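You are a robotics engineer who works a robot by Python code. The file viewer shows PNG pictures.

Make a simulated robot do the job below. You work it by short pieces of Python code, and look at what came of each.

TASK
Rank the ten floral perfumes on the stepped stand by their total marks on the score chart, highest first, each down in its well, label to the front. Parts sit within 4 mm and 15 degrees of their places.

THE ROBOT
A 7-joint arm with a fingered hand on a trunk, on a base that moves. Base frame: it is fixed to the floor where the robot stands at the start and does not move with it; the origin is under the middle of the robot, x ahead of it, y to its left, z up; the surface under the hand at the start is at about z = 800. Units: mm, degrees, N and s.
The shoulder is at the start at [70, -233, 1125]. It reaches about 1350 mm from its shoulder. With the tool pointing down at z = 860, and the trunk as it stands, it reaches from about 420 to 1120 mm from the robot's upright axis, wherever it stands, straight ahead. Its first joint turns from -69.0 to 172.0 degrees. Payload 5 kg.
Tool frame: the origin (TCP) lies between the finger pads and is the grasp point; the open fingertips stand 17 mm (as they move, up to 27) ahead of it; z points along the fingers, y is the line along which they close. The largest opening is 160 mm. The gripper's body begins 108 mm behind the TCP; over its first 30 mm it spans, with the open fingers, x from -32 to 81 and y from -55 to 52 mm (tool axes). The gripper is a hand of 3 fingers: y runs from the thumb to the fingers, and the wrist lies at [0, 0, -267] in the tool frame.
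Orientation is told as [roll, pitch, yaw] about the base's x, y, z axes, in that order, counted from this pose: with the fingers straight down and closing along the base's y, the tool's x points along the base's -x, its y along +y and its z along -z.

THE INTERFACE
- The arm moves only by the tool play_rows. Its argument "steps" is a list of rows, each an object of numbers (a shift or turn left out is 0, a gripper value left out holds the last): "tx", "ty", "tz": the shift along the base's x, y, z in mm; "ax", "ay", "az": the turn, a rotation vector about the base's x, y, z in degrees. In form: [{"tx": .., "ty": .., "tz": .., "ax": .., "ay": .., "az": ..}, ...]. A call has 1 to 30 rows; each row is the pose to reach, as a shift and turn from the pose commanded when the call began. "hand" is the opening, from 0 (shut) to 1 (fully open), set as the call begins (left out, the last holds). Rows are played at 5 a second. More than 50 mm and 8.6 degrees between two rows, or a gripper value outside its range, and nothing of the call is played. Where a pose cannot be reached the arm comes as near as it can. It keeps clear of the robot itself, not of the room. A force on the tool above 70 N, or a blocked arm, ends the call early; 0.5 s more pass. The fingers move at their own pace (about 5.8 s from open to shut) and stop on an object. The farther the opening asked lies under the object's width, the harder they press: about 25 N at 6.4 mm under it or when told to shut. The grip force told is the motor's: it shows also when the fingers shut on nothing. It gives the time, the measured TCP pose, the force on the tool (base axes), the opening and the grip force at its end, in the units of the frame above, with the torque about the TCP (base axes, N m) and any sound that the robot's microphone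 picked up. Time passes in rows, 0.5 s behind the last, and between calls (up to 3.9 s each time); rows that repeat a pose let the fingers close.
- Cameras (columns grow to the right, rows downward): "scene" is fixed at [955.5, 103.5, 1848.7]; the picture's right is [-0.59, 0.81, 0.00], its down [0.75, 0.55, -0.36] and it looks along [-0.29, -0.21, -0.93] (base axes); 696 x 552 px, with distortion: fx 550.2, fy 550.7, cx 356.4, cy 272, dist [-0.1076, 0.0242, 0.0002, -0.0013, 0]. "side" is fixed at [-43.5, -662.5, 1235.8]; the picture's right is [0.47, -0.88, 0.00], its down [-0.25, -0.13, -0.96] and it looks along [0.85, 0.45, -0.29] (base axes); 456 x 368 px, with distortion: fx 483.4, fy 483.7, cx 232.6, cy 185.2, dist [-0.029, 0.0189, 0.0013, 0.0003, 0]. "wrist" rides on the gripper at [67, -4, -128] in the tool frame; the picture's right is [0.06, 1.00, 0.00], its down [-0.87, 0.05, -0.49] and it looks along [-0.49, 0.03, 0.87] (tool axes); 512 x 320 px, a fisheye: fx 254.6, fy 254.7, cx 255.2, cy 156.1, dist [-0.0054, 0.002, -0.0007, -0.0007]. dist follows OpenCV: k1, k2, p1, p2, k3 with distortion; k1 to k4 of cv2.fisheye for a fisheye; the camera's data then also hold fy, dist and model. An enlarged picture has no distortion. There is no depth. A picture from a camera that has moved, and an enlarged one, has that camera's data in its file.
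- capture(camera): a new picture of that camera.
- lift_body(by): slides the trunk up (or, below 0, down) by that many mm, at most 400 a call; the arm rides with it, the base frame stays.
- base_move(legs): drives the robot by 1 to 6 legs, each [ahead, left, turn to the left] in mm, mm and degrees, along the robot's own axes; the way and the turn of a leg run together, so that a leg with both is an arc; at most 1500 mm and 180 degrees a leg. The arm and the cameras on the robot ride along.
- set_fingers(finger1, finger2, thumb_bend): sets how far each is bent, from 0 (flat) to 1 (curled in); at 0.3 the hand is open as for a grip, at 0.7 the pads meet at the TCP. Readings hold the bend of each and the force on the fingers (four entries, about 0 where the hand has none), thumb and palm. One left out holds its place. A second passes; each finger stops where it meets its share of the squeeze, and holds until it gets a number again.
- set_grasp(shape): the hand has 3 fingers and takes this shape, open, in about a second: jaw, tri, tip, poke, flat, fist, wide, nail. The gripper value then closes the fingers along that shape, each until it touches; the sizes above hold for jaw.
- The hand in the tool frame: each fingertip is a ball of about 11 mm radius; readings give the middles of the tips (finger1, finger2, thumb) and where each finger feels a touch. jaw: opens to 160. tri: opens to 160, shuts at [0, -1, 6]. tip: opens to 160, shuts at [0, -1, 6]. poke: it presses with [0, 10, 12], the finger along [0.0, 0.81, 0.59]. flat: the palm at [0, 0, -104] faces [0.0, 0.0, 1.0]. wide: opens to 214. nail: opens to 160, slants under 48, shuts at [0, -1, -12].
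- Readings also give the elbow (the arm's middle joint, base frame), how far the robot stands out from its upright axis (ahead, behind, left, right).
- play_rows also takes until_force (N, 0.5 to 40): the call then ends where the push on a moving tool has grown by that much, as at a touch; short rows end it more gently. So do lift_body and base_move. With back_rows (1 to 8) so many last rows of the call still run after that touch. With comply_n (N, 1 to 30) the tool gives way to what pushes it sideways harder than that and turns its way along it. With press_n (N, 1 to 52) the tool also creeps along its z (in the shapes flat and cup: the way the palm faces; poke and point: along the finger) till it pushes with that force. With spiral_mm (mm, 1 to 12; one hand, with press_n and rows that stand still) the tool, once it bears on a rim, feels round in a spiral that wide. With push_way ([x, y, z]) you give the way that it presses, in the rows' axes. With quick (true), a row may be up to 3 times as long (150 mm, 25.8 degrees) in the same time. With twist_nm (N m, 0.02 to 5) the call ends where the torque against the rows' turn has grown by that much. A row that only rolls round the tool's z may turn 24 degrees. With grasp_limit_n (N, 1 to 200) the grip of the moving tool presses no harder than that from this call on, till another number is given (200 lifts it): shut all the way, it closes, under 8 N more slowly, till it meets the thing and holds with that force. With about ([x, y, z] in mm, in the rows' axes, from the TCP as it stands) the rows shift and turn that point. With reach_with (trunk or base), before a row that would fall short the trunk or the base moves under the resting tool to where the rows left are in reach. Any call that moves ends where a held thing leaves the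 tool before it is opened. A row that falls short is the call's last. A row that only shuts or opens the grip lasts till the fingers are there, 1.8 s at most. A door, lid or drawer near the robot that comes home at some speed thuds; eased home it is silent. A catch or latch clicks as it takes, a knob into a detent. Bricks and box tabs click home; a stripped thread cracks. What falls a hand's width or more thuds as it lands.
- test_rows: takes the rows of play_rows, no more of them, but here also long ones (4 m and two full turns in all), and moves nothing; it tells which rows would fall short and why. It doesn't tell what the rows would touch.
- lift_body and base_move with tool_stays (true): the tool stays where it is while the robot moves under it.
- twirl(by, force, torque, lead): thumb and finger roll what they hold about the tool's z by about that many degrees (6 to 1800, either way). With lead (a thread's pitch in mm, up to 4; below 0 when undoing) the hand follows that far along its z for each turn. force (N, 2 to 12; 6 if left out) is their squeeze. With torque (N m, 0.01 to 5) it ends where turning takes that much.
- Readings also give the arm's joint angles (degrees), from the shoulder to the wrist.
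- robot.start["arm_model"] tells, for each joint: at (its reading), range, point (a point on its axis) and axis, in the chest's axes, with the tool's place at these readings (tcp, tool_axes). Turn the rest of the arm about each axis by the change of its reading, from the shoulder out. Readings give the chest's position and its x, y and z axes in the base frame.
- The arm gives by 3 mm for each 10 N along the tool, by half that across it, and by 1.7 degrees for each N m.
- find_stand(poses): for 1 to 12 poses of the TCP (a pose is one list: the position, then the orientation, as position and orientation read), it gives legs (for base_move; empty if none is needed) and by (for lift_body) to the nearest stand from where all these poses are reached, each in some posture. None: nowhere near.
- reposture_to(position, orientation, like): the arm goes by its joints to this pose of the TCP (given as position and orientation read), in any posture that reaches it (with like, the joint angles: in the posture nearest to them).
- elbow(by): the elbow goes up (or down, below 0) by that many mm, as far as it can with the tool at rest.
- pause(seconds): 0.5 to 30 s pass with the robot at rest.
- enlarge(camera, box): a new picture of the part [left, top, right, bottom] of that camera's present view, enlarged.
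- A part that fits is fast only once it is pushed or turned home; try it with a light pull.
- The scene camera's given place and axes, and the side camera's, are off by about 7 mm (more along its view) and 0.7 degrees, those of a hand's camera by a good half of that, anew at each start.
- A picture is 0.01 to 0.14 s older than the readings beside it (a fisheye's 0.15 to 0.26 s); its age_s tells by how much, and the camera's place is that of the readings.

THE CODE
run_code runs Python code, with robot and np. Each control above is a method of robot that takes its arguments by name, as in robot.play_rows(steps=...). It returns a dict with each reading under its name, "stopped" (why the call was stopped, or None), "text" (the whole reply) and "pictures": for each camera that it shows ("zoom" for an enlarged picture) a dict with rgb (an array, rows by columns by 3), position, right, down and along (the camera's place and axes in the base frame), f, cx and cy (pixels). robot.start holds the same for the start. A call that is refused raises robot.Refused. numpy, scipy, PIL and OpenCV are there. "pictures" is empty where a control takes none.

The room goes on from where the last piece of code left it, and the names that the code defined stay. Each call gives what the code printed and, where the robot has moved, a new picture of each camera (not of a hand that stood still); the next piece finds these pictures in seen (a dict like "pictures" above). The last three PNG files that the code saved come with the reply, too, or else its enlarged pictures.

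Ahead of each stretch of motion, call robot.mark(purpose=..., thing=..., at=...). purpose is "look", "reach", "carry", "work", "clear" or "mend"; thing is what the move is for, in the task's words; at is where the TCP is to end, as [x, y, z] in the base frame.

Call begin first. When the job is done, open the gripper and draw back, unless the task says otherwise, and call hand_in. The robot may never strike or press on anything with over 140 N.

Request:
begin()

```text
The code runs in /workdir/runs/start0.
t: 0.0
position: [673.2, 66.0, 1058.3]
orientation: [0.0, 0.1, 0.0]
force: [0.9, -0.3, -0.2]
wrist_torque: [-0.01, 0.02, 0.02]
grip_width: 159.9
grip_force: 0.1
shape: jaw
bend: [0.3, 0.3, 0.3]
finger forces: [0.0, 0.0, 0.0, 0.0, 0.1, 0.0]
fingertips: [[14.8, 89.6, 6.2], [-14.8, 90.5, 6.9], [0.3, -91.3, 5.3]]
joint angles: [124.0, 15.1, -98.9, 101.8, -83.7, 31.9, 85.8]
elbow: [532.2, -345.4, 1431.6]
trunk travel left (down, up): [-515.0, 425.0]
robot x, y, heading: [-1.3, 0.0, 0.2]
stands out: [728.0, 280.0, 280.0, 420.0]
chest position: [4.7, -1.8, 1125.4]
chest axes: [[1.0, 0.0, -0.0045], [0.0, 1.0, 0.0021], [0.0045, -0.0021, 1.0]]
at 0 s; pictures: scene, wrist, side
```

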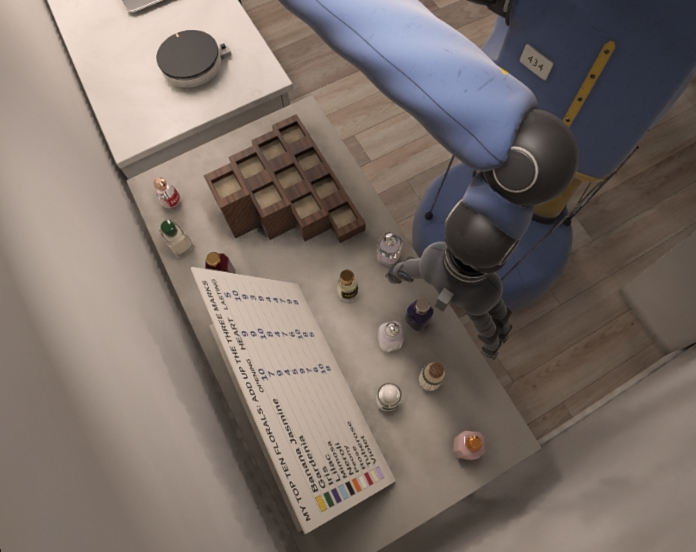

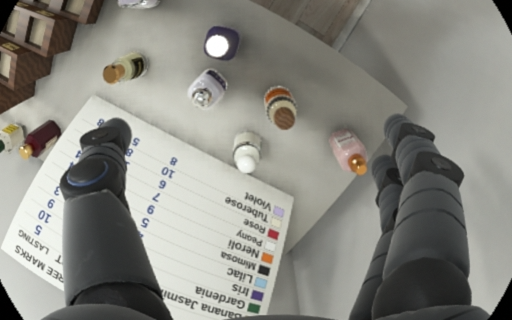

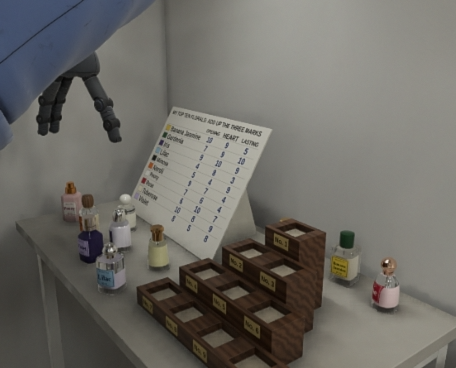

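```python
from PIL import Image
import cv2, json
print(robot.start.keys())
for k,v in robot.start.items():
    if k not in ('pictures','text'): print(k, v)
for c,p in robot.start['pictures'].items():
    print(c,{k:v for k,v in p.items() if k!='rgb'})
def enl(cam,box,name):
    r=robot.enlarge(camera=cam,box=box)
    p=r['pictures']['zoom']
    Image.fromarray(p['rgb']).save(name+'.png')
    return p
z1=enl('side',[130,95,280,260],'a')
z2=enl('scene',[180,255,410,535],'b')
z3=enl('side',[125,210,335,368],'c')
print({k:v for k,v in z1.items() if k!='rgb'}, z1['rgb'].shape)
```

```text
dict_keys(['stopped', 'text', 't', 'position', 'orientation', 'force', 'wrist_torque', 'grip_width', 'grip_force', 'shape', 'bend', 'finger forces', 'fingertips', 'joint angles', 'elbow', 'trunk travel left (down, up)', 'robot x, y, heading', 'stands out', 'chest position', 'chest axes', 'pictures', 'arm_model'])
stopped None
t 0.0
position [673.2, 66.0, 1058.3]
orientation [0.0, 0.1, 0.0]
force [0.9, -0.3, -0.2]
wrist_torque [-0.01, 0.02, 0.02]
grip_width 159.9
grip_force 0.1
shape jaw
bend [0.3, 0.3, 0.3]
finger forces [0.0, 0.0, 0.0, 0.0, 0.1, 0.0]
fingertips [[14.8, 89.6, 6.2], [-14.8, 90.5, 6.9], [0.3, -91.3, 5.3]]
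joint angles [124.0, 15.1, -98.9, 101.8, -83.7, 31.9, 85.8]
elbow [532.2, -345.4, 1431.6]
trunk travel left (down, up) [-515.0, 425.0]
robot x, y, heading [-1.3, 0.0, 0.2]
stands out [728.0, 280.0, 280.0, 420.0]
chest position [4.7, -1.8, 1125.4]
chest axes [[1.0, 0.0, -0.0045], [0.0, 1.0, 0.0021], [0.0045, -0.0021, 1.0]]
arm_model {'at': [124.01, 15.12, -98.87, 101.76, -83.7, 31.95, 85.83], 'range': [[-66.0, 170.0], [-23.0, 147.0], [-147.0, 147.0], [2.0, 144.0], [-84.0, 84.0], [-115.0, 115.0], [-172.0, 172.0]], 'point': [[64.9, -142.9, 1.1], [64.9, -230.9, 1.3], [199.4, -274.6, 93.0], [524.3, -340.8, 307.5], [611.6, 75.5, 287.2], [661.9, 71.6, 207.6], [662.3, 71.4, 152.6]], 'axis': [[0.0, -1.0, 0.0021], [0.5631, -0.0017, -0.8264], [0.7978, -0.2598, 0.5441], [-0.5231, 0.1505, 0.8389], [0.8422, -0.0599, 0.5359], [0.0728, 0.9973, -0.0029], [0.0078, -0.0035, -1.0]], 'slides': [False, False, False, False, False, False, False], 'tcp': [664.0, 70.7, -59.1], 'tool_axes': [[-1.0, -0.0001, -0.0078], [0.0, 1.0, -0.0035], [0.0078, -0.0035, -1.0]]}
scene {'position': array([ 955.5,  103.5, 1848.7]), 'right': array([-0.5895,  0.8078,  0.    ]), 'down': array([ 0.7522,  0.5489, -0.3646]), 'along': array([-0.2946, -0.2149, -0.9311]), 'f': 550.2, 'cx': 356.4, 'cy': 272.0, 'fy': 550.7, 'dist': array([-0.1076,  0.0242,  0.0002, -0.0013,  0.    ]), 'model': 'radial', 'age_s': 0.029}
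wrist {'position': array([ 606.8,   63. , 1187.6]), 'right': array([-0.0631,  0.998 ,  0.0023]), 'down': array([0.8693, 0.0539, 0.4913]), 'along': array([ 0.4902,  0.033 , -0.871 ]), 'f': 254.6, 'cx': 255.2, 'cy': 156.1, 'fy': 254.7, 'dist': array([-0.0054,  0.002 , -0.0007, -0.0007]), 'model': 'fisheye', 'age_s': 0.181}
side {'position': array([ -43.5, -662.5, 1235.8]), 'right': array([ 0.4681, -0.8837,  0.    ]), 'down': array([-0.2524, -0.1337, -0.9583]), 'along': array([ 0.8469,  0.4486, -0.2856]), 'f': 483.4, 'cx': 232.6, 'cy': 185.2, 'fy': 483.7, 'dist': array([-0.029 ,  0.0189,  0.0013,  0.0003,  0.    ]), 'model': 'radial', 'age_s': 0.04}
{'position': array([ -43.5, -662.5, 1235.8]), 'right': array([ 0.4681, -0.8837,  0.    ]), 'down': array([-0.2524, -0.1337, -0.9583]), 'along': array([ 0.8469,  0.4486, -0.2856]), 'f': 1089.4, 'cx': 290.4, 'cy': 203.8, 'age_s': 0.04} (373, 456, 3)
at 0 s; pictures: a.png, b.png, c.png
```

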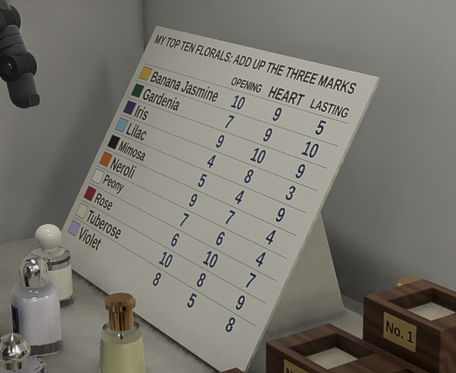

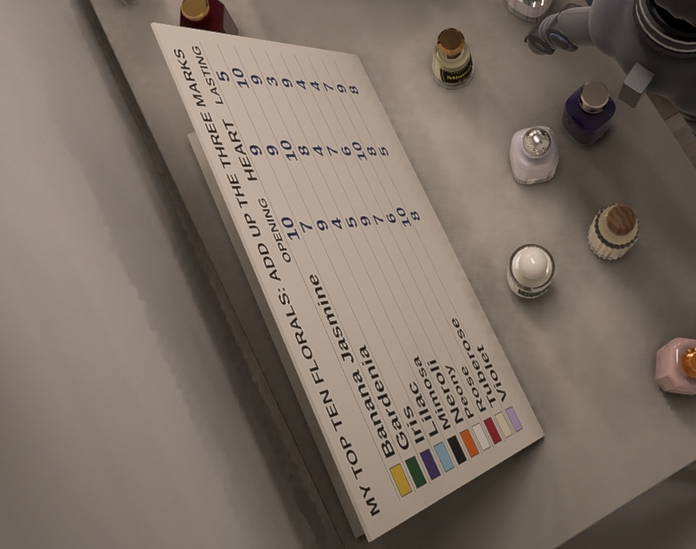

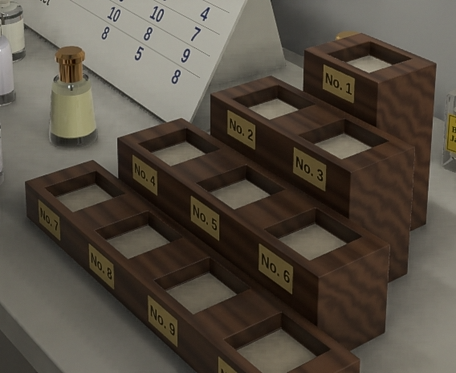

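```python
z1=enl('side',[50,170,150,300],'a')
z2=enl('side',[320,220,420,320],'b')
z3=enl('side',[165,125,265,250],'c')
```

```text
at 0 s; pictures: a.png, b.png, c.png
```

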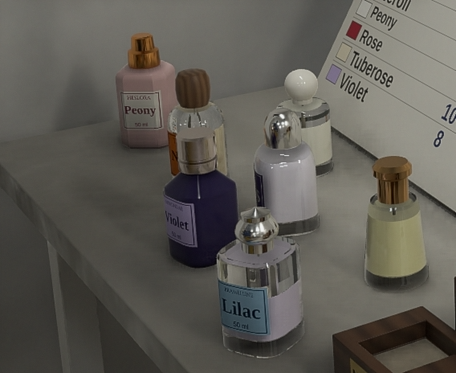

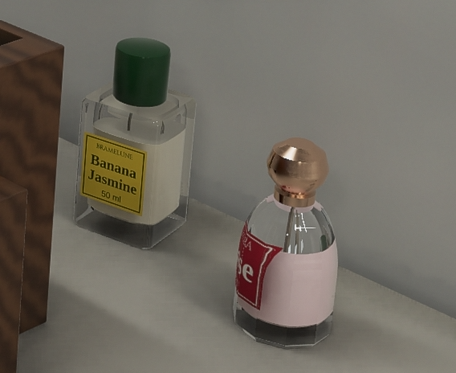

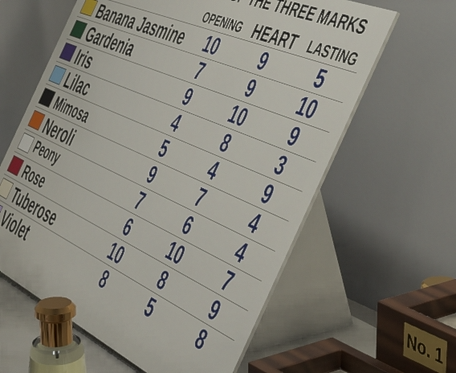

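```python
s1=enl('scene',[325,220,445,360],'a')
s2=enl('scene',[365,345,495,475],'b')
s3=enl('scene',[135,165,255,285],'c')
```

```text
at 0 s; pictures: a.png, b.png, c.png
```

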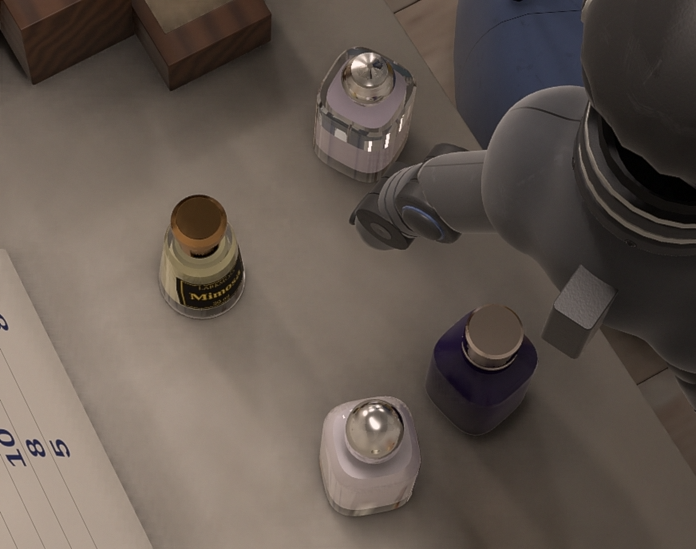

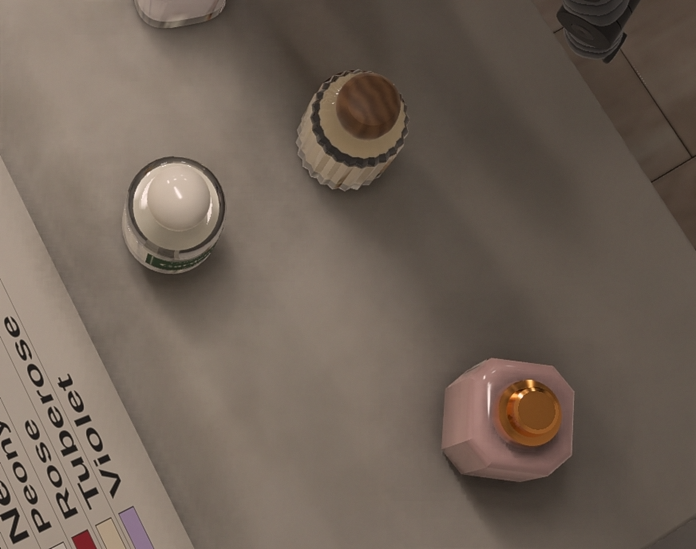

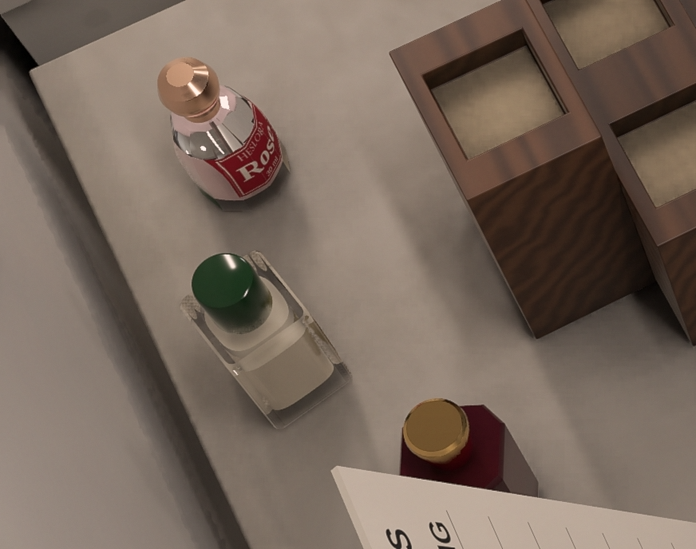

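```python
w1=enl('wrist',[90,0,260,120],'a')
w2=enl('wrist',[220,70,390,190],'b')
s4=enl('scene',[195,105,375,250],'c')
```

```text
at 0 s; pictures: a.png, b.png, c.png
```

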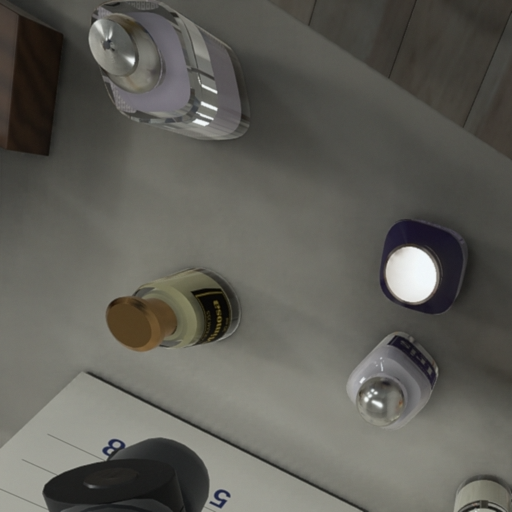

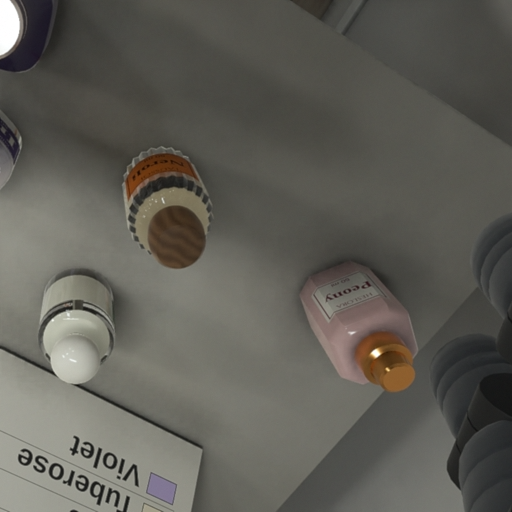

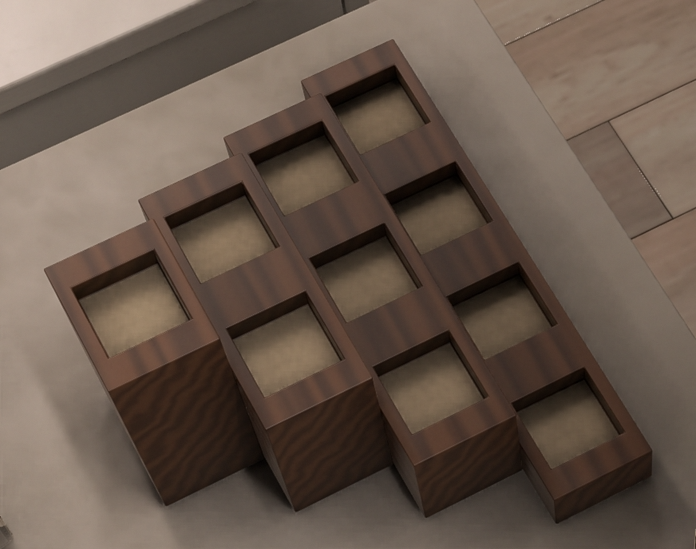

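```python
from scipy.spatial.transform import Rotation as Rot
from scipy.optimize import least_squares
np.set_printoptions(precision=2,suppress=True,linewidth=150)
def camR(p): return np.array([p['right'],p['down'],p['along']],float)
def Kmat(p): return np.array([[p['f'],0,p['cx']],[0,p.get('fy',p['f']),p['cy']],[0,0,1]],float)
def nrm(p,uv):
    uv=np.array(uv,float).reshape(-1,1,2); K=Kmat(p)
    if p.get('model')=='fisheye': n=cv2.fisheye.undistortPoints(uv,K,np.array(p['dist'],float))
    elif p.get('model')=='radial': n=cv2.undistortPoints(uv,K,np.array(p['dist'],float))
    else: n=cv2.undistortPoints(uv,K,None)
    return n.reshape(-1,2)
def ray(p,uv):
    n=nrm(p,uv)[0]; d=camR(p).T@np.array([n[0],n[1],1]); return np.array(p['position'],float),d/np.linalg.norm(d)
def proj(p,X):
    X=np.array(X,float).reshape(-1,3); c=(X-p['position'])@camR(p).T; K=Kmat(p)
    if p.get('model')=='fisheye': return cv2.fisheye.projectPoints(c.reshape(-1,1,3),np.zeros(3),np.zeros(3),K,np.array(p['dist'],float))[0].reshape(-1,2)
    if p.get('model')=='radial': return cv2.projectPoints(c,np.zeros(3),np.zeros(3),K,np.array(p['dist'],float))[0].reshape(-1,2)
    return np.c_[K[0,0]*c[:,0]/c[:,2]+K[0,2],K[1,1]*c[:,1]/c[:,2]+K[1,2]]
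def onz(p,uv,z):
    o,d=ray(p,uv); return o+d*(z-o[2])/d[2]
def tri(*obs):
    A=np.zeros((3,3));b=np.zeros(3);rs=[]
    for p,uv in obs:
        o,d=ray(p,uv);M=np.eye(3)-np.outer(d,d);A+=M;b+=M@o;rs.append((o,M))
    X=np.linalg.solve(A,b); return X,[round(float(np.linalg.norm(M@(X-o))),1) for o,M in rs]
print({k:v for k,v in w1.items() if k!='rgb'})
print({k:v for k,v in s4.items() if k!='rgb'})
zs=enl('side',[125,210,335,368],'c')
P0=robot.start['pictures']
# stand corners
for n,a,b in [('t1 FL',(219,338),(304,48)),('t1 FR',(152,222),(378,82)),('t1 BR',(44,269),(436,62)),('t1 BL',(108,391),(360,33)),
  ('t2 FL',(371,377),(210,94)),('t2 FR',(240,154),(350,174)),('t3 FL',(519,413),(117,138)),('t3 FR',(322,94),(318,276)),('t4 FL',(652,449),(25,182))]:
    print(n,*tri((s4,a),(zs,b)))
print('lilac',*tri((s1,(368,68)),(z1,(257,211)),(w1,(108,45))))
print('mimosa',*tri((s1,(198,217)),(z1,(392,163)),(w1,(129,324))))
print('violet',*tri((s1,(495,331)),(z1,(198,133)),(w1,(411,274))))
print('iris',*tri((s1,(376,424)),(z1,(283,112)),(w1,(379,404))))
print('peony',*tri((s2,(537,410)),(z1,(142,37)),(w2,(399,378))))
print('neroli',*tri((s2,(369,101)),(z1,(192,70)),(w2,(178,242))))
print('gard',*tri((s2,(178,197)),(z1,(301,85)),(w2,(75,360))))
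print('rose',*tri((s3,(180,75)),(z2,(298,144))))
print('banana',*tri((s3,(224,279)),(z2,(143,47))))
for uv in [(128,180),(313,96),(539,447),(395,482),(300,283)]:
    print(uv,onz(P0['scene'],uv,800))
```

```text
{'position': array([ 606.8,   63. , 1187.6]), 'right': array([-0.06,  1.  ,  0.  ]), 'down': array([0.87, 0.05, 0.49]), 'along': array([ 0.49,  0.03, -0.87]), 'f': 550.5, 'cx': 499.9, 'cy': 531.3, 'age_s': 0.181}
{'position': array([ 955.5,  103.5, 1848.7]), 'right': array([-0.59,  0.81,  0.  ]), 'down': array([ 0.75,  0.55, -0.36]), 'along': array([-0.29, -0.21, -0.93]), 'f': 2042.4, 'cx': 617.8, 'cy': 630.8, 'age_s': 0.029}
t1 FL [ 656.5  -358.77  939.76] [4.6, 4.6]
t1 FR [ 624.31 -431.69  938.23] [4.7, 4.7]
t1 BR [ 678.95 -457.43  939.18] [4.6, 4.6]
t1 BL [ 712.11 -384.05  938.63] [5.2, 5.2]
t2 FL [ 615.27 -298.13  904.15] [4.9, 4.9]
t2 FR [ 549.58 -441.98  902.38] [5.4, 5.4]
t3 FL [ 573.53 -236.45  869.81] [3.5, 3.5]
t3 FR [ 476.51 -450.52  869.19] [4.5, 4.5]
t4 FL [ 533.88 -175.76  834.88] [4.0, 4.0]
lilac [ 554.31 -103.16  891.55] [4.4, 3.0, 1.7]
mimosa [ 665.38 -124.56  888.95] [4.5, 3.6, 1.2]
violet [632.3   21.28 896.13] [3.1, 2.0, 1.3]
iris [699.7    2.12 893.1 ] [4.2, 2.3, 2.6]
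peony [783.09 228.92 899.26] [2.5, 2.9, 0.5]
neroli [717.29 106.56 904.92] [4.6, 3.4, 2.4]
gard [794.95  63.64 878.3 ] [3.6, 3.8, 0.2]
rose [ 728.52 -553.03  892.08] [5.2, 5.2]
banana [ 791.88 -464.8   898.45] [4.3, 4.3]
(128, 180) [ 746.38 -681.72  800.  ]
(313, 96) [ 322.48 -485.5   800.  ]
(539, 447) [705.36 341.71 800.  ]
(395, 482) [911.27 157.87 800.  ]
(300, 283) [ 710.66 -217.01  800.  ]
at 0 s; pictures: c.png
```

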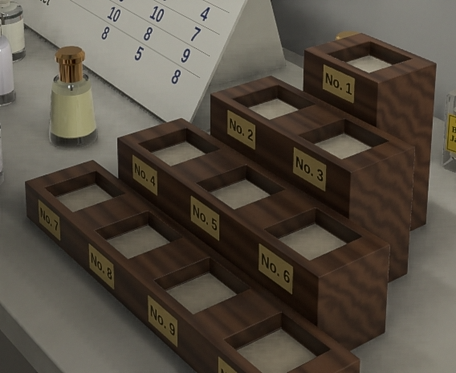

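```python
import pickle
Z={}
def E(name,cam,box):
    r=robot.enlarge(camera=cam,box=[int(round(b)) for b in box]); p=dict(r['pictures']['zoom']); p['cam']=cam
    p['tcp']=r.get('position'); p['ori']=r.get('orientation'); Z[name]=p; return p
def show(p,name,s=2,crop=None,gain=1.0,grid=50,lines=None,pts=None):
    im=p['rgb'] if isinstance(p,dict) else p
    x0,y0=0,0
    if crop is not None:
        x0,y0,x1,y1=[int(c) for c in crop]; x0=max(x0,0);y0=max(y0,0); im=im[y0:y1,x0:x1]
    im=np.clip(255*(im/255.)**(1/gain),0,255).astype(np.uint8)
    im=cv2.resize(im,None,fx=s,fy=s,interpolation=cv2.INTER_CUBIC)
    T=lambda q:(int(round(((q[0]-x0+.5)*s-.5)*16)),int(round(((q[1]-y0+.5)*s-.5)*16)))
    for L in (lines or []):
        for a,b in zip(L[:-1],L[1:]):
            if np.abs(np.r_[a,b]).max()<1e4: cv2.line(im,T(a),T(b),(0,255,0),1,cv2.LINE_AA,4)
    for q in (pts if pts is not None else []): cv2.circle(im,T(q),32,(255,0,0),1,cv2.LINE_AA,4)
    if grid:
        for x in range((x0//grid+1)*grid,x0+int(im.shape[1]/s),grid):
            X=T((x,0))[0]//16; cv2.line(im,(X,0),(X,8),(255,255,0),1); cv2.putText(im,str(x),(X-12,20),0,0.4,(255,255,0))
        for y in range((y0//grid+1)*grid,y0+int(im.shape[0]/s),grid):
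            Y=T((0,y))[1]//16; cv2.line(im,(0,Y),(8,Y),(255,255,0),1); cv2.putText(im,str(y),(10,Y+4),0,0.4,(255,255,0))
    if name: Image.fromarray(im).save(name+'.png')
    return im
p=E('sc_stand','scene',[195,105,375,250]); print(p['tcp'],p['ori'])
p=E('sd_stand','side',[125,210,335,368])
p=E('w0_stand','wrist',[0,0,130,170]); show(p,'a',2,gain=1.4); print({k:v for k,v in p.items() if k!='rgb'})
p=E('sd_hand','side',[25,60,135,150]); show(p,'b',2,gain=1.6)
p=E('sc_hand','scene',[380,245,520,365]); show(p,'c',1.5,gain=1.6)
```

```text
None None
{'position': array([ 606.8,   63. , 1187.6]), 'right': array([-0.06,  1.  ,  0.  ]), 'down': array([0.87, 0.05, 0.49]), 'along': array([ 0.49,  0.03, -0.87]), 'f': 229.5, 'cx': 492.1, 'cy': 492.1, 'age_s': 0.181, 'cam': 'wrist', 'tcp': None, 'ori': None}
at 0 s; pictures: a.png, b.png, c.png
```

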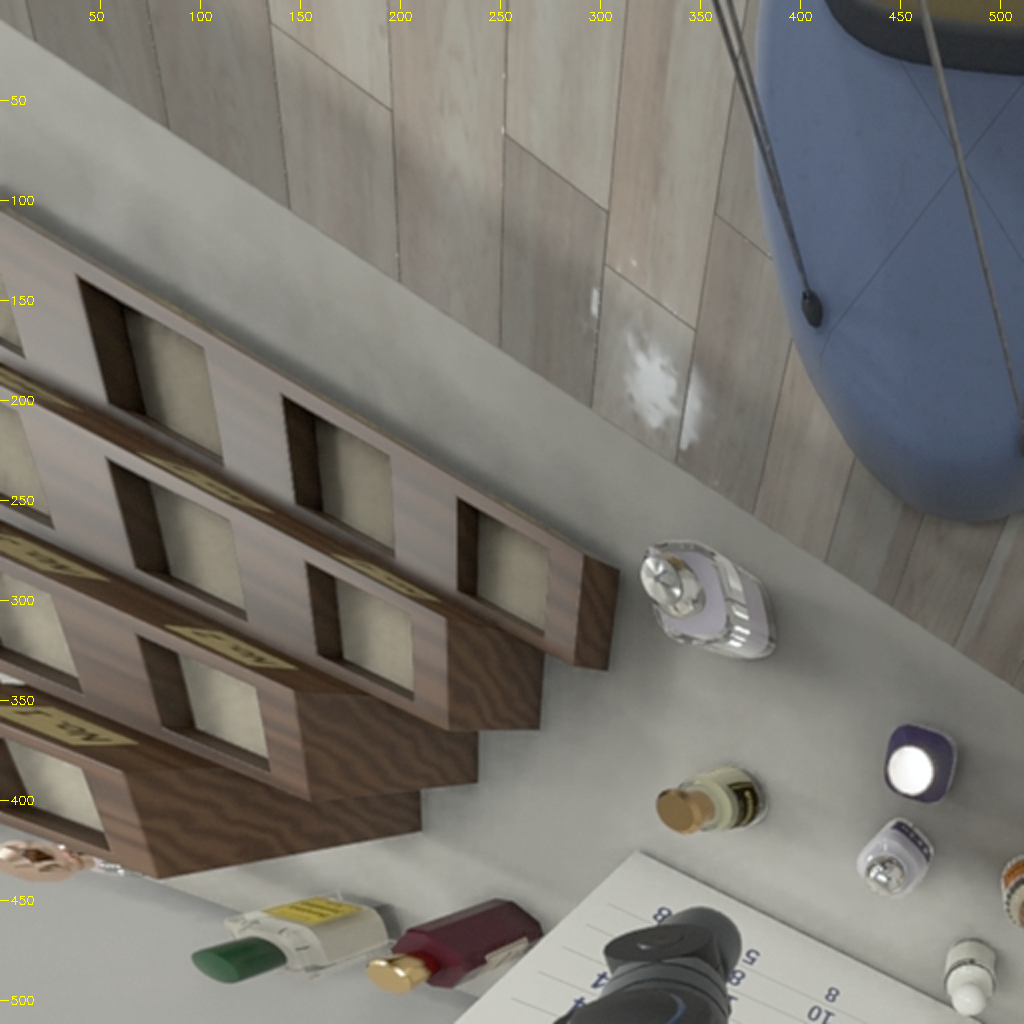

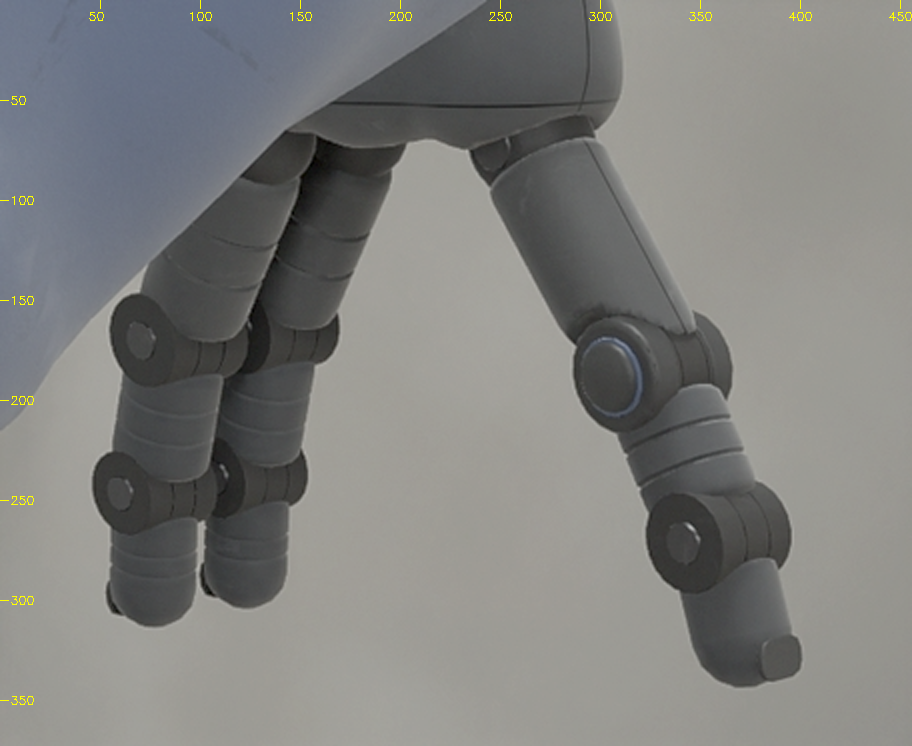

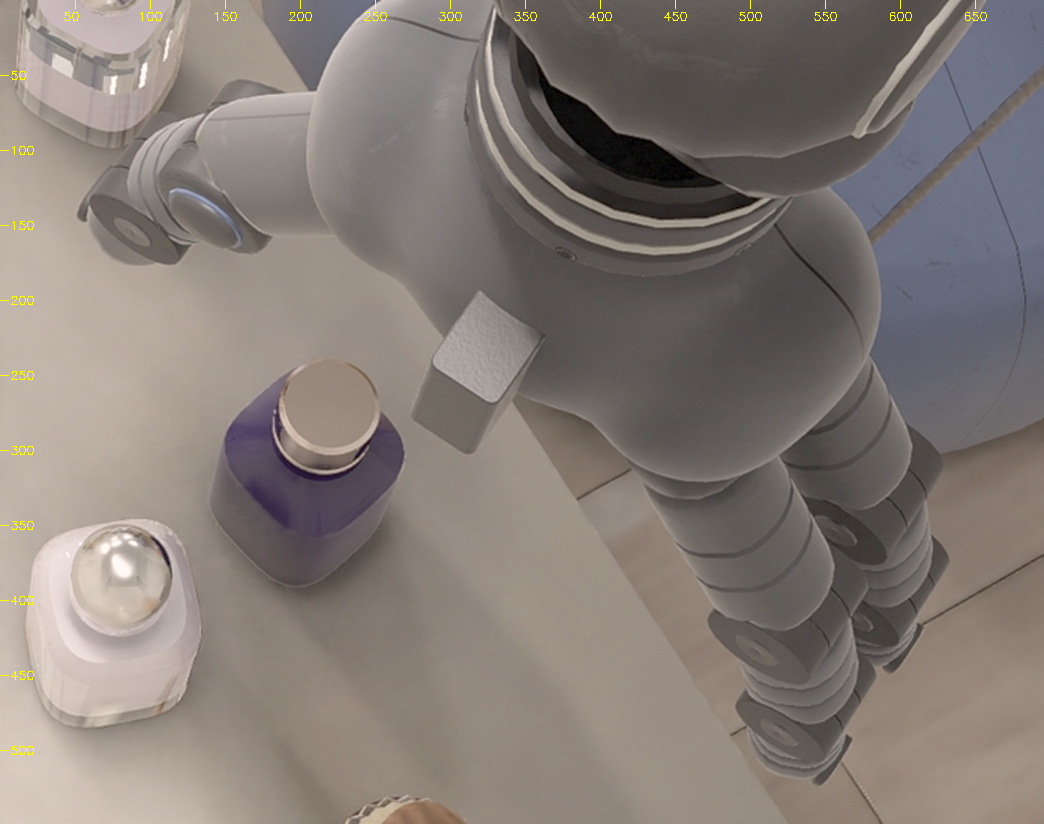

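```python
R0=np.diag([-1.,1,-1])
def toolR(o): return Rot.from_euler('xyz',o,degrees=True).as_matrix()@R0
CC={'scene':np.zeros(6),'side':np.zeros(6),'wrist':np.zeros(6)}
def cor(p,C=None):
    c=(C or CC)[p['cam']]; R=camR(p); q=dict(p)
    q['position']=np.array(p['position'])+R.T@c[:3]
    R2=Rot.from_rotvec(np.radians(c[3:])).as_matrix()@R
    q['right'],q['down'],q['along']=R2
    return q
ST=np.array([467.5,-321.4,-24.5,800,35,35,80,61,49,13.])  # x0,y0 (front middle),yaw,zt,h0,h,W,D,S,dw
def s2w(L,S=None):
    S=ST if S is None else S; L=np.array(L,float); a=np.radians(S[2])
    R=np.array([[np.cos(a),-np.sin(a),0],[np.sin(a),np.cos(a),0],[0,0,1]])
    return L@R.T+np.array([S[0],S[1],S[3]])
# local point as linear in (h0,h,W,D,S,dw): 3x6 matrix
def LP(xD=0,xS=0,yW=0,yS=0,r=None,dw=0):
    M=np.zeros((3,6)); M[0,3]=xD;M[0,4]=xS;M[1,2]=yW;M[1,4]=yS
    if r is not None: M[2,0]=1;M[2,1]=r;M[2,5]=-dw
    return M
def corner(t,n,bot=False):
    r=4-t; return LP(xD=r+(n[0]=='B'),yW=(t/2)*(1 if n[1]=='L' else -1),r=None if bot else r)
def LW(M,S=None):
    S=ST if S is None else S; return s2w(M@S[4:],S)
OBS=[]
for t,n,b,uv in [(1,'BR',0,(44,269)),(1,'FL',0,(219,338)),(1,'BL',0,(108,391)),(1,'BL',1,(166,504)),(2,'BR',0,(138,201)),(2,'FL',0,(371,377)),(2,'BL',0,(267,429)),(2,'BL',1,(296,511)),(3,'BR',0,(223,137)),(3,'FL',0,(519,413)),(3,'BL',0,(418,465)),(3,'BL',1,(426,517)),(4,'BR',0,(301,80)),(4,'FR',0,(393,40)),(4,'FL',0,(652,449)),(4,'BL',0,(554,497)),(4,'BL',1,(557,523)),(4,'FL',1,(651,476))]: OBS.append(('sc_stand',corner(t,n,b),np.array(uv,float)))
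for t,n,b,uv in [(4,'FL',0,(584,553)),(4,'FL',1,(619,570)),(4,'BL',0,(576,667)),(4,'BL',1,(608,670)),(3,'FL',0,(446,616)),(3,'BL',0,(449,729)),(3,'BL',1,(539,729)),(2,'FL',0,(294,689)),(2,'BL',0,(310,801)),(2,'BL',1,(478,782)),(1,'FL',0,(123,770)),(1,'BL',0,(159,877)),(1,'BL',1,(421,830))]: OBS.append(('w0_stand',corner(t,n,b),np.array(uv,float)/2-.25))
for t,n,b,uv in [(1,'FL',0,(304,48)),(1,'FR',0,(378,82)),(1,'BR',0,(436,62)),(2,'FL',0,(210,94)),(2,'FR',0,(350,174)),(3,'FL',0,(117,138)),(3,'FR',0,(318,276)),(4,'FL',0,(25,182)),(1,'BR',1,(425,224)),(2,'BR',1,(407,274)),(3,'BR',1,(384,333)),(2,'BR',0,(414,147)),(3,'BR',0,(389,245)),(4,'BL',0,(94,160)),(3,'BL',0,(183,118)),(2,'BL',0,(270,76))]: OBS.append(('sd_stand',corner(t,n,b),np.array(uv,float)))
for n,p,c in [('s1',s1,'scene'),('s2',s2,'scene'),('s3',s3,'scene'),('z1',z1,'side'),('z2',z2,'side'),('w1',w1,'wrist'),('w2',w2,'wrist')]:
    Z[n]=dict(p,cam=c)
tips=np.array(robot.start['position'])+np.array(robot.start['fingertips'])@toolR(robot.start['orientation']).T
KN=[('sd_hand',tips[0],np.array([154,585])/2-.25,1.0),('sd_hand',tips[1],np.array([247,567])/2-.25,1.0),('sd_hand',tips[2],np.array([744,637])/2-.25,1.0),('sc_hand',tips[2],np.array([137,217])/1.5-.17,1.0)]
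FP=[[('s1',(198,217)),('z1',(392,163)),('w1',(129,324))],[('s1',(495,331)),('z1',(198,133)),('w1',(411,274))],[('s2',(537,410)),('z1',(142,37)),('w2',(399,378))],[('s3',(180,75)),('z2',(298,144))]]
def mmres(q,X,uv):
    X=np.atleast_2d(X); d=(X-q['position'])@q['along']
    return ((proj(q,X)-uv)*d[:,None]/q['f']).ravel()
def unpack(x): return {'scene':x[0:6],'side':x[6:12],'wrist':x[12:18]},x[18:28]
def res0(x):
    C,S=unpack(x); Q={k:cor(Z[k],C) for k in Z}; r=[]
    for k,M,uv in OBS: r.append(mmres(Q[k],LW(M,S),uv)/0.7)
    for k,X,uv,s in KN: r.append(mmres(Q[k],X,uv)/s)
    for f in FP:
        X,_=tri(*[(Q[k],uv) for k,uv in f])
        for k,uv in f: r.append(mmres(Q[k],X,np.array(uv))/0.7)
    r+= [C['scene']/[5,5,8,.5,.5,.5],C['side']/[5,5,8,.5,.5,.5],C['wrist']/[3,3,4,.3,.3,.3],(S[8:]-[49,13])/5,[(S[3]-800)/5]]
    return np.concatenate(r)
sol=least_squares(res0,np.r_[np.zeros(18),ST],loss='soft_l1')
CC,ST=unpack(sol.x); print(CC,ST); print(np.std(sol.fun)); print(sol.fun[-60:])
def stand_edges():
    Ed=[]
    for t in range(1,5):
        r=4-t
        cs=['FL','FR','BR','BL']
        for i in range(4):
            Ed.append((corner(t,cs[i]),corner(t,cs[(i+1)%4]))); Ed.append((corner(t,cs[i],1),corner(t,cs[(i+1)%4],1))); Ed.append((corner(t,cs[i]),corner(t,cs[i],1)))
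        for j in range(t):
            sq=[(-.5,.5),(-.5,-.5),(.5,-.5),(.5,.5)]
            for dw in (0,1):
                P=[LP(xD=r+.5,xS=a,yW=(t-1)/2-j,yS=b,r=r,dw=dw) for a,b in sq]
                for i in range(4): Ed.append((P[i],P[(i+1)%4]))
    return Ed
ED=stand_edges()
for k,n,s in [('sc_stand','a',2),('sd_stand','b',3),('w0_stand','c',2)]:
    q=cor(Z[k]); show(q,n,s,gain=1.4,lines=[proj(q,[LW(a),LW(b)]) for a,b in ED])
```

```text
{'scene': array([ 5.73, -3.18,  8.4 ,  0.18,  0.12, -0.5 ]), 'side': array([ 0.48,  2.01,  0.47,  0.03, -0.19,  0.29]), 'wrist': array([-2.1 , -0.58,  1.51, -0.08, -0.02, -0.04])} [ 467.6  -317.7   -25.01  800.34   30.66   35.13   78.62   61.7    49.     13.  ]
0.8046405957855784
[-0.08  0.45 -0.25 -0.83  0.   -1.    0.2   2.17 -0.08  0.92 -0.28 -0.32  0.54  0.09  0.12  0.5  -0.36  0.51  0.11  0.41 -0.13 -0.23 -0.2  -0.57
 -0.23 -1.47  0.15 -0.37  0.82  0.42  0.35  0.27 -0.56 -0.39 -0.65  1.01  0.28  0.95 -0.47  1.15 -0.64  1.05  0.36  0.24 -1.    0.1   0.4   0.06
  0.06 -0.38  0.58 -0.7  -0.19  0.38 -0.25 -0.06 -0.14  0.    0.    0.07]
at 0 s; pictures: a.png, b.png, c.png
```

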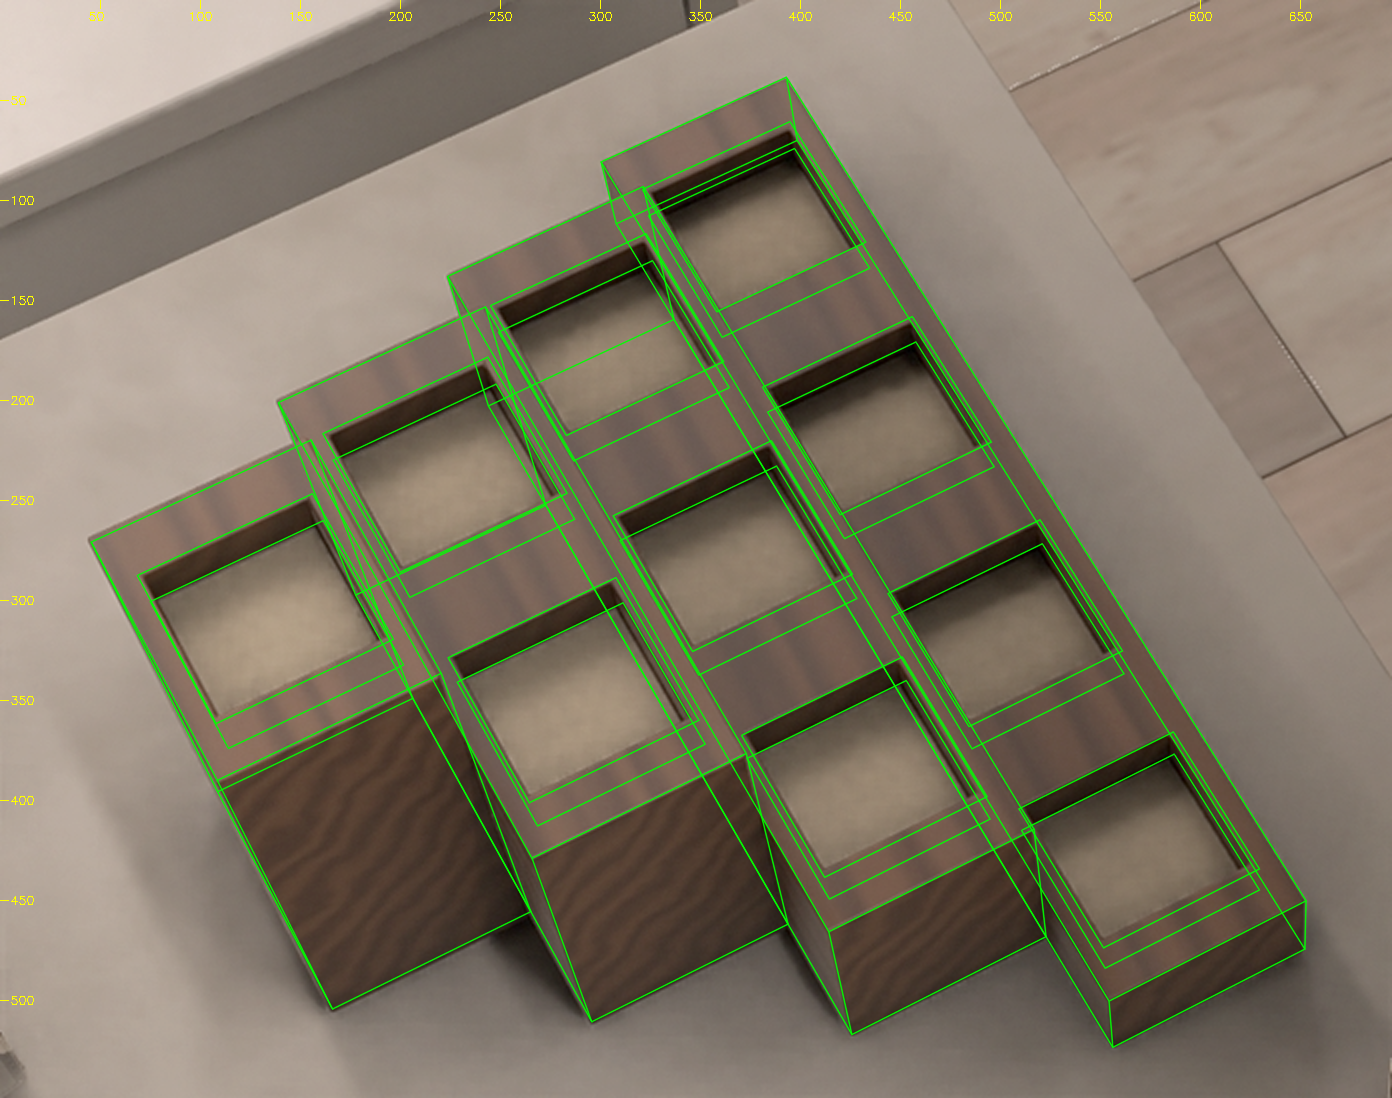

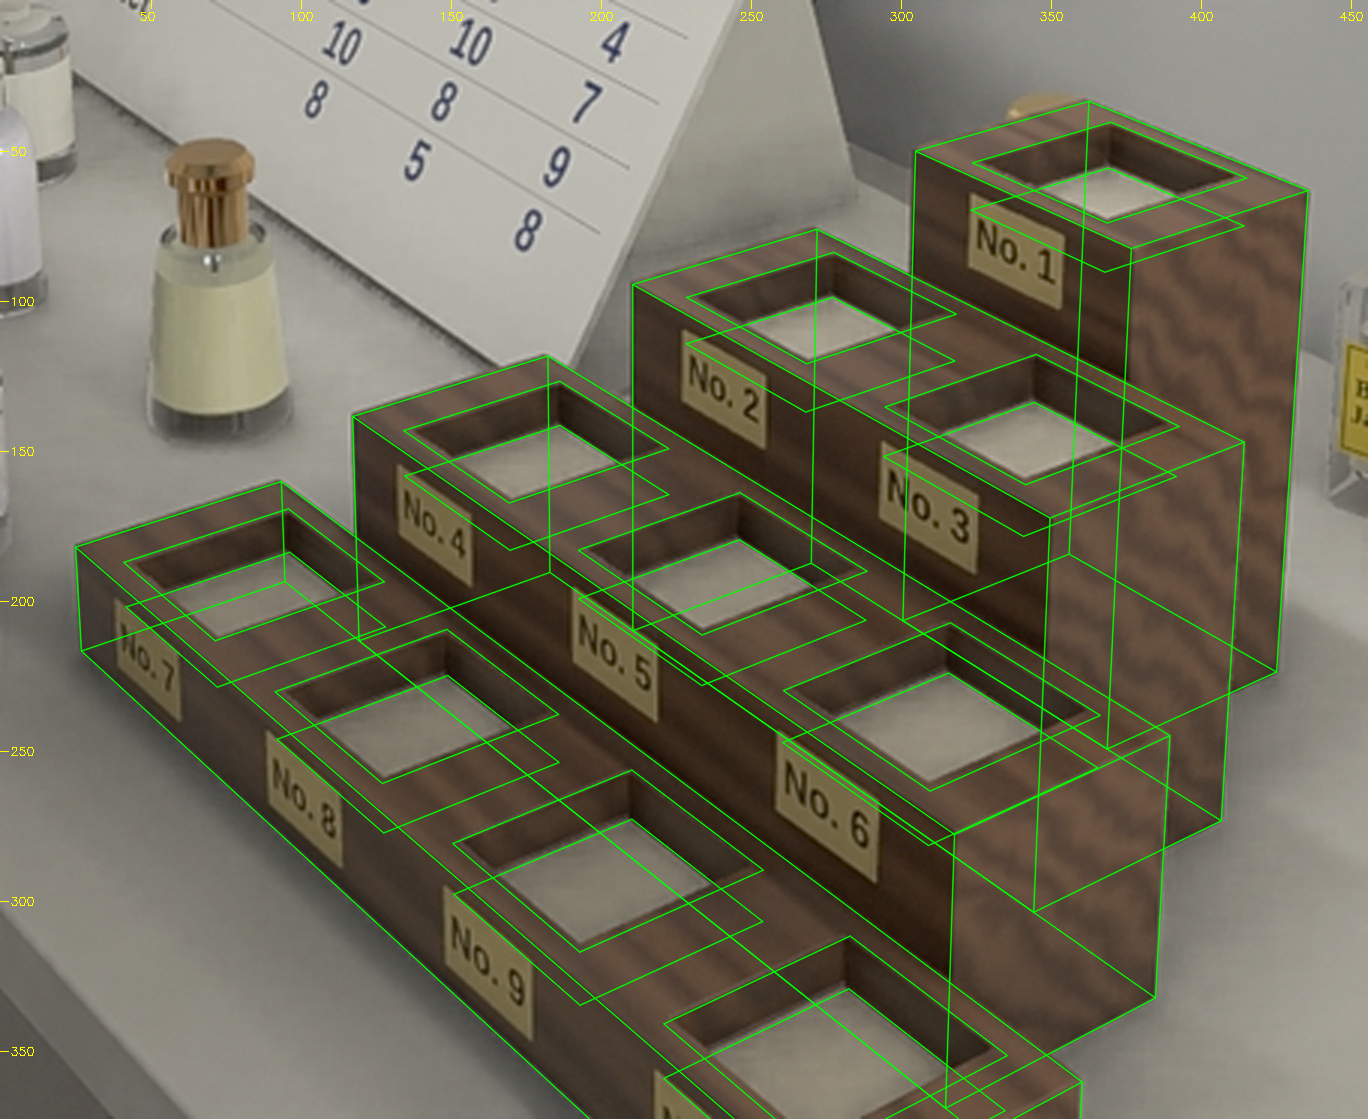

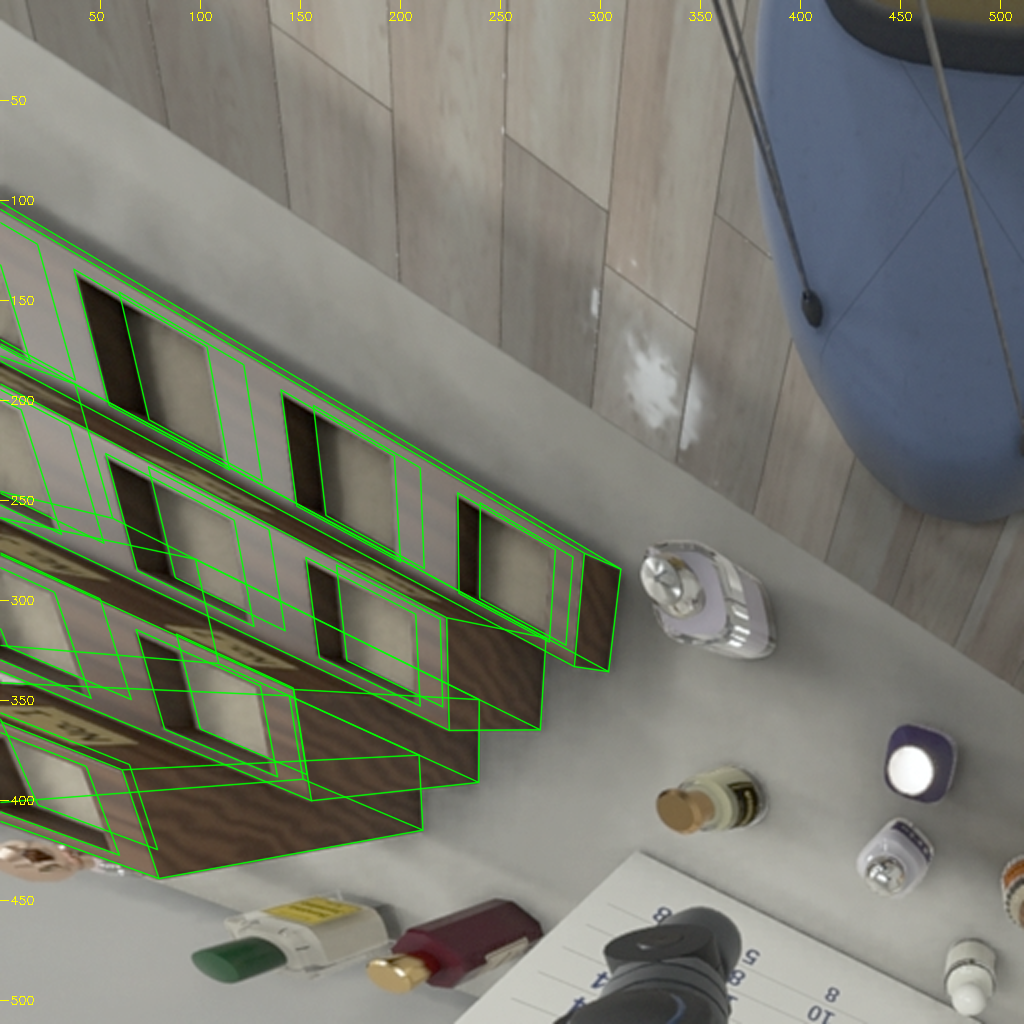

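```python
from scipy.ndimage import map_coordinates, gaussian_filter
def w2s(X,S=None):
    S=ST if S is None else S; a=np.radians(S[2])
    R=np.array([[np.cos(a),-np.sin(a),0],[np.sin(a),np.cos(a),0],[0,0,1]])
    return (np.array(X,float)-[S[0],S[1],S[3]])@R
def hfield(L):
    h0,h,W,D,S,dw=ST[4:]; r=np.floor(L[...,0]/D); t=4-r
    ins=(r>=0)&(r<4)&(np.abs(L[...,1])<t*W/2)
    cx=L[...,0]-(r+.5)*D; cy=np.mod(L[...,1]+t*W/2,W)-W/2
    return np.where(ins,h0+h*r-dw*((np.abs(cx)<S/2)&(np.abs(cy)<S/2)),-1)
def visible(X,o):
    L=w2s(X);d=w2s(o)-L;d/=np.linalg.norm(d); P=L+np.r_[np.arange(1.5,30,.7),np.arange(30,250,3)][:,None]*d
    return not np.any(P[:,2]<hfield(P)-0.05)
def edge_obs(k,rng=1.8,thr=6,mask=None):
    q=cor(Z[k]); im=gaussian_filter(q['rgb'].astype(float),(0.7,0.7,0)); H,Wd=im.shape[:2]; out=[]
    for A,B in ED:
        a,b=LW(A),LW(B); n=max(2,int(np.linalg.norm(a-b)/10))
        for s in (np.arange(n)+.5)/n:
            M=A*(1-s)+B*s; X=LW(M); dep=(X-q['position'])@q['along']
            if dep<30: continue
            uv=proj(q,X)[0]
            if not(8<uv[0]<Wd-8 and 8<uv[1]<H-8) or not visible(X,q['position']): continue
            if mask is not None and mask(q,X,uv): continue
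            t=proj(q,X+(b-a)*.001)[0]-uv; t/=np.linalg.norm(t); nn=np.array([-t[1],t[0]])
            sc=q['f']/dep; R=max(2.5,rng*sc); ds=np.arange(-R-1,R+1.01,.25)
            pp=uv+ds[:,None,None]*nn+np.linspace(-2,2,5)[None,:,None]*t*max(1,sc*.7)
            pr=np.stack([map_coordinates(im[...,c],[pp[...,1],pp[...,0]],order=1,mode='nearest').mean(1) for c in range(3)],1)
            g=np.linalg.norm(pr[8:]-pr[:-8],axis=1)/1.73; i=g.argmax()
            if g[i]<thr or i==0 or i==len(g)-1: continue
            out.append((M,uv+ds[i+4]*nn,nn,sc))
    return [np.array(z) for z in zip(*out)]
for n,c,b in [('sc_a','scene',[198,145,314,237]),('sc_b','scene',[255,155,371,247]),('sc_c','scene',[235,110,351,202]),('sd_a','side',[130,250,230,330]),('sd_b','side',[215,212,335,308]),('sd_c','side',[200,285,320,368])]: E(n,c,b)
ST[8]=47
EK=['sc_a','sc_b','sc_c','sd_a','sd_b','sd_c','w0_stand']
def res1(x):
    C,S=unpack(x); Q={k:cor(Z[k],C) for k in Z}; r=[]
    for k in EK:
        M,uv,nn,sc=EO[k]; r.append(((proj(Q[k],s2w(M@S[4:],S))-uv)*nn).sum(1)/sc/0.5)
    for k,X,uv,s in KN: r.append(mmres(Q[k],X,uv)/s)
    for f in FP:
        X,_=tri(*[(Q[k],uv) for k,uv in f])
        for k,uv in f: r.append(mmres(Q[k],X,np.array(uv))/0.5)
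    r+= [C['scene']/[5,5,8,.5,.5,.5],C['side']/[5,5,8,.5,.5,.5],C['wrist']/[3,3,4,.3,.3,.3],[(S[3]-800)/5]]
    return np.concatenate(r)
for it in range(3):
    EO={k:edge_obs(k) for k in EK}
    sol=least_squares(res1,np.r_[CC['scene'],CC['side'],CC['wrist'],ST],loss='soft_l1'); CC,ST=unpack(sol.x)
    print(CC,ST,np.median(np.abs(sol.fun)),[len(EO[k][0]) for k in EK])
print(sol.fun[-50:])
caps={}
for n,o in dict(lilac=[('s1',(368,68)),('z1',(257,211)),('w1',(108,45))],mimosa=FP[0],violet=FP[1],iris=[('s1',(376,424)),('z1',(283,112)),('w1',(379,404))],peony=FP[2],neroli=[('s2',(369,101)),('z1',(192,70)),('w2',(178,242))],gardenia=[('s2',(178,197)),('z1',(301,85)),('w2',(75,360))],rose=FP[3],banana=[('s3',(224,279)),('z2',(143,47))],tuberose=[('s3',(434,427)),('w0_stand',(195,487))]).items():
    X,e=tri(*[(cor(Z[k]),uv) for k,uv in o]); caps[n]=X; print(n,X,e)
```

```text
{'scene': array([ 9.95,  0.85,  9.74, -0.1 ,  0.37, -0.52]), 'side': array([ 1.19,  3.59, -2.23, -0.05, -0.21,  0.3 ]), 'wrist': array([-2.97, -0.92,  1.68, -0.15,  0.01, -0.09])} [ 466.63 -319.26  -25.02  799.59   31.68   35.04   78.66   61.85   46.64   12.49] 0.5280966525073003 [272, 269, 252, 153, 208, 171, 333]
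{'scene': array([11.01,  0.32, 10.06, -0.07,  0.43, -0.54]), 'side': array([ 1.43,  4.  , -2.27, -0.07, -0.2 ,  0.29]), 'wrist': array([-3.36, -0.56,  1.63, -0.18, -0.04, -0.13])} [ 466.75 -319.28  -25.02  799.3    31.75   35.05   78.64   61.85   46.52   12.33] 0.5285467920042292 [280, 270, 259, 154, 209, 177, 339]
{'scene': array([11.42,  0.28,  9.94, -0.06,  0.46, -0.54]), 'side': array([ 1.58,  4.04, -2.32, -0.07, -0.19,  0.29]), 'wrist': array([-3.23, -0.59,  1.73, -0.17, -0.02, -0.12])} [ 466.77 -319.38  -25.03  799.28   31.77   35.06   78.66   61.86   46.51   12.34] 0.5381351355499752 [281, 270, 262, 154, 209, 177, 338]
[-2.34  0.88 -0.2  -0.43  0.68 -0.39  0.05 -0.17 -0.22  0.2   0.25 -0.02 -0.12 -0.46 -0.29 -1.04 -0.25 -2.14  0.14 -0.42  0.98  0.33  0.39  0.67
 -0.74 -0.   -1.03  1.68  0.5   1.57 -0.77  2.28  0.06  1.24 -0.13  0.91 -1.09  0.32  0.81 -0.29 -0.14 -0.39  0.58 -1.08 -0.2   0.43 -0.57 -0.06
 -0.4  -0.14]
lilac [ 553.46 -105.12  888.15] [0.1, 0.4, 0.4]
mimosa [ 664.12 -126.89  886.08] [0.2, 0.0, 0.2]
violet [631.9   19.   892.28] [0.6, 1.0, 0.5]
iris [699.01  -0.45 889.83] [0.6, 1.5, 1.8]
peony [783.05 225.75 895.82] [0.2, 0.4, 0.5]
neroli [717.09 103.98 901.29] [1.7, 1.2, 1.9]
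gardenia [794.12  60.52 875.33] [0.3, 0.8, 0.9]
rose [ 722.11 -556.05  891.1 ] [0.8, 0.8]
banana [ 786.1  -468.11  897.09] [0.0, 0.0]
tuberose [ 785.52 -349.83  897.04] [0.1, 0.1]
at 0 s; pictures: 023_zoom.png, 024_zoom.png, 025_zoom.png
```

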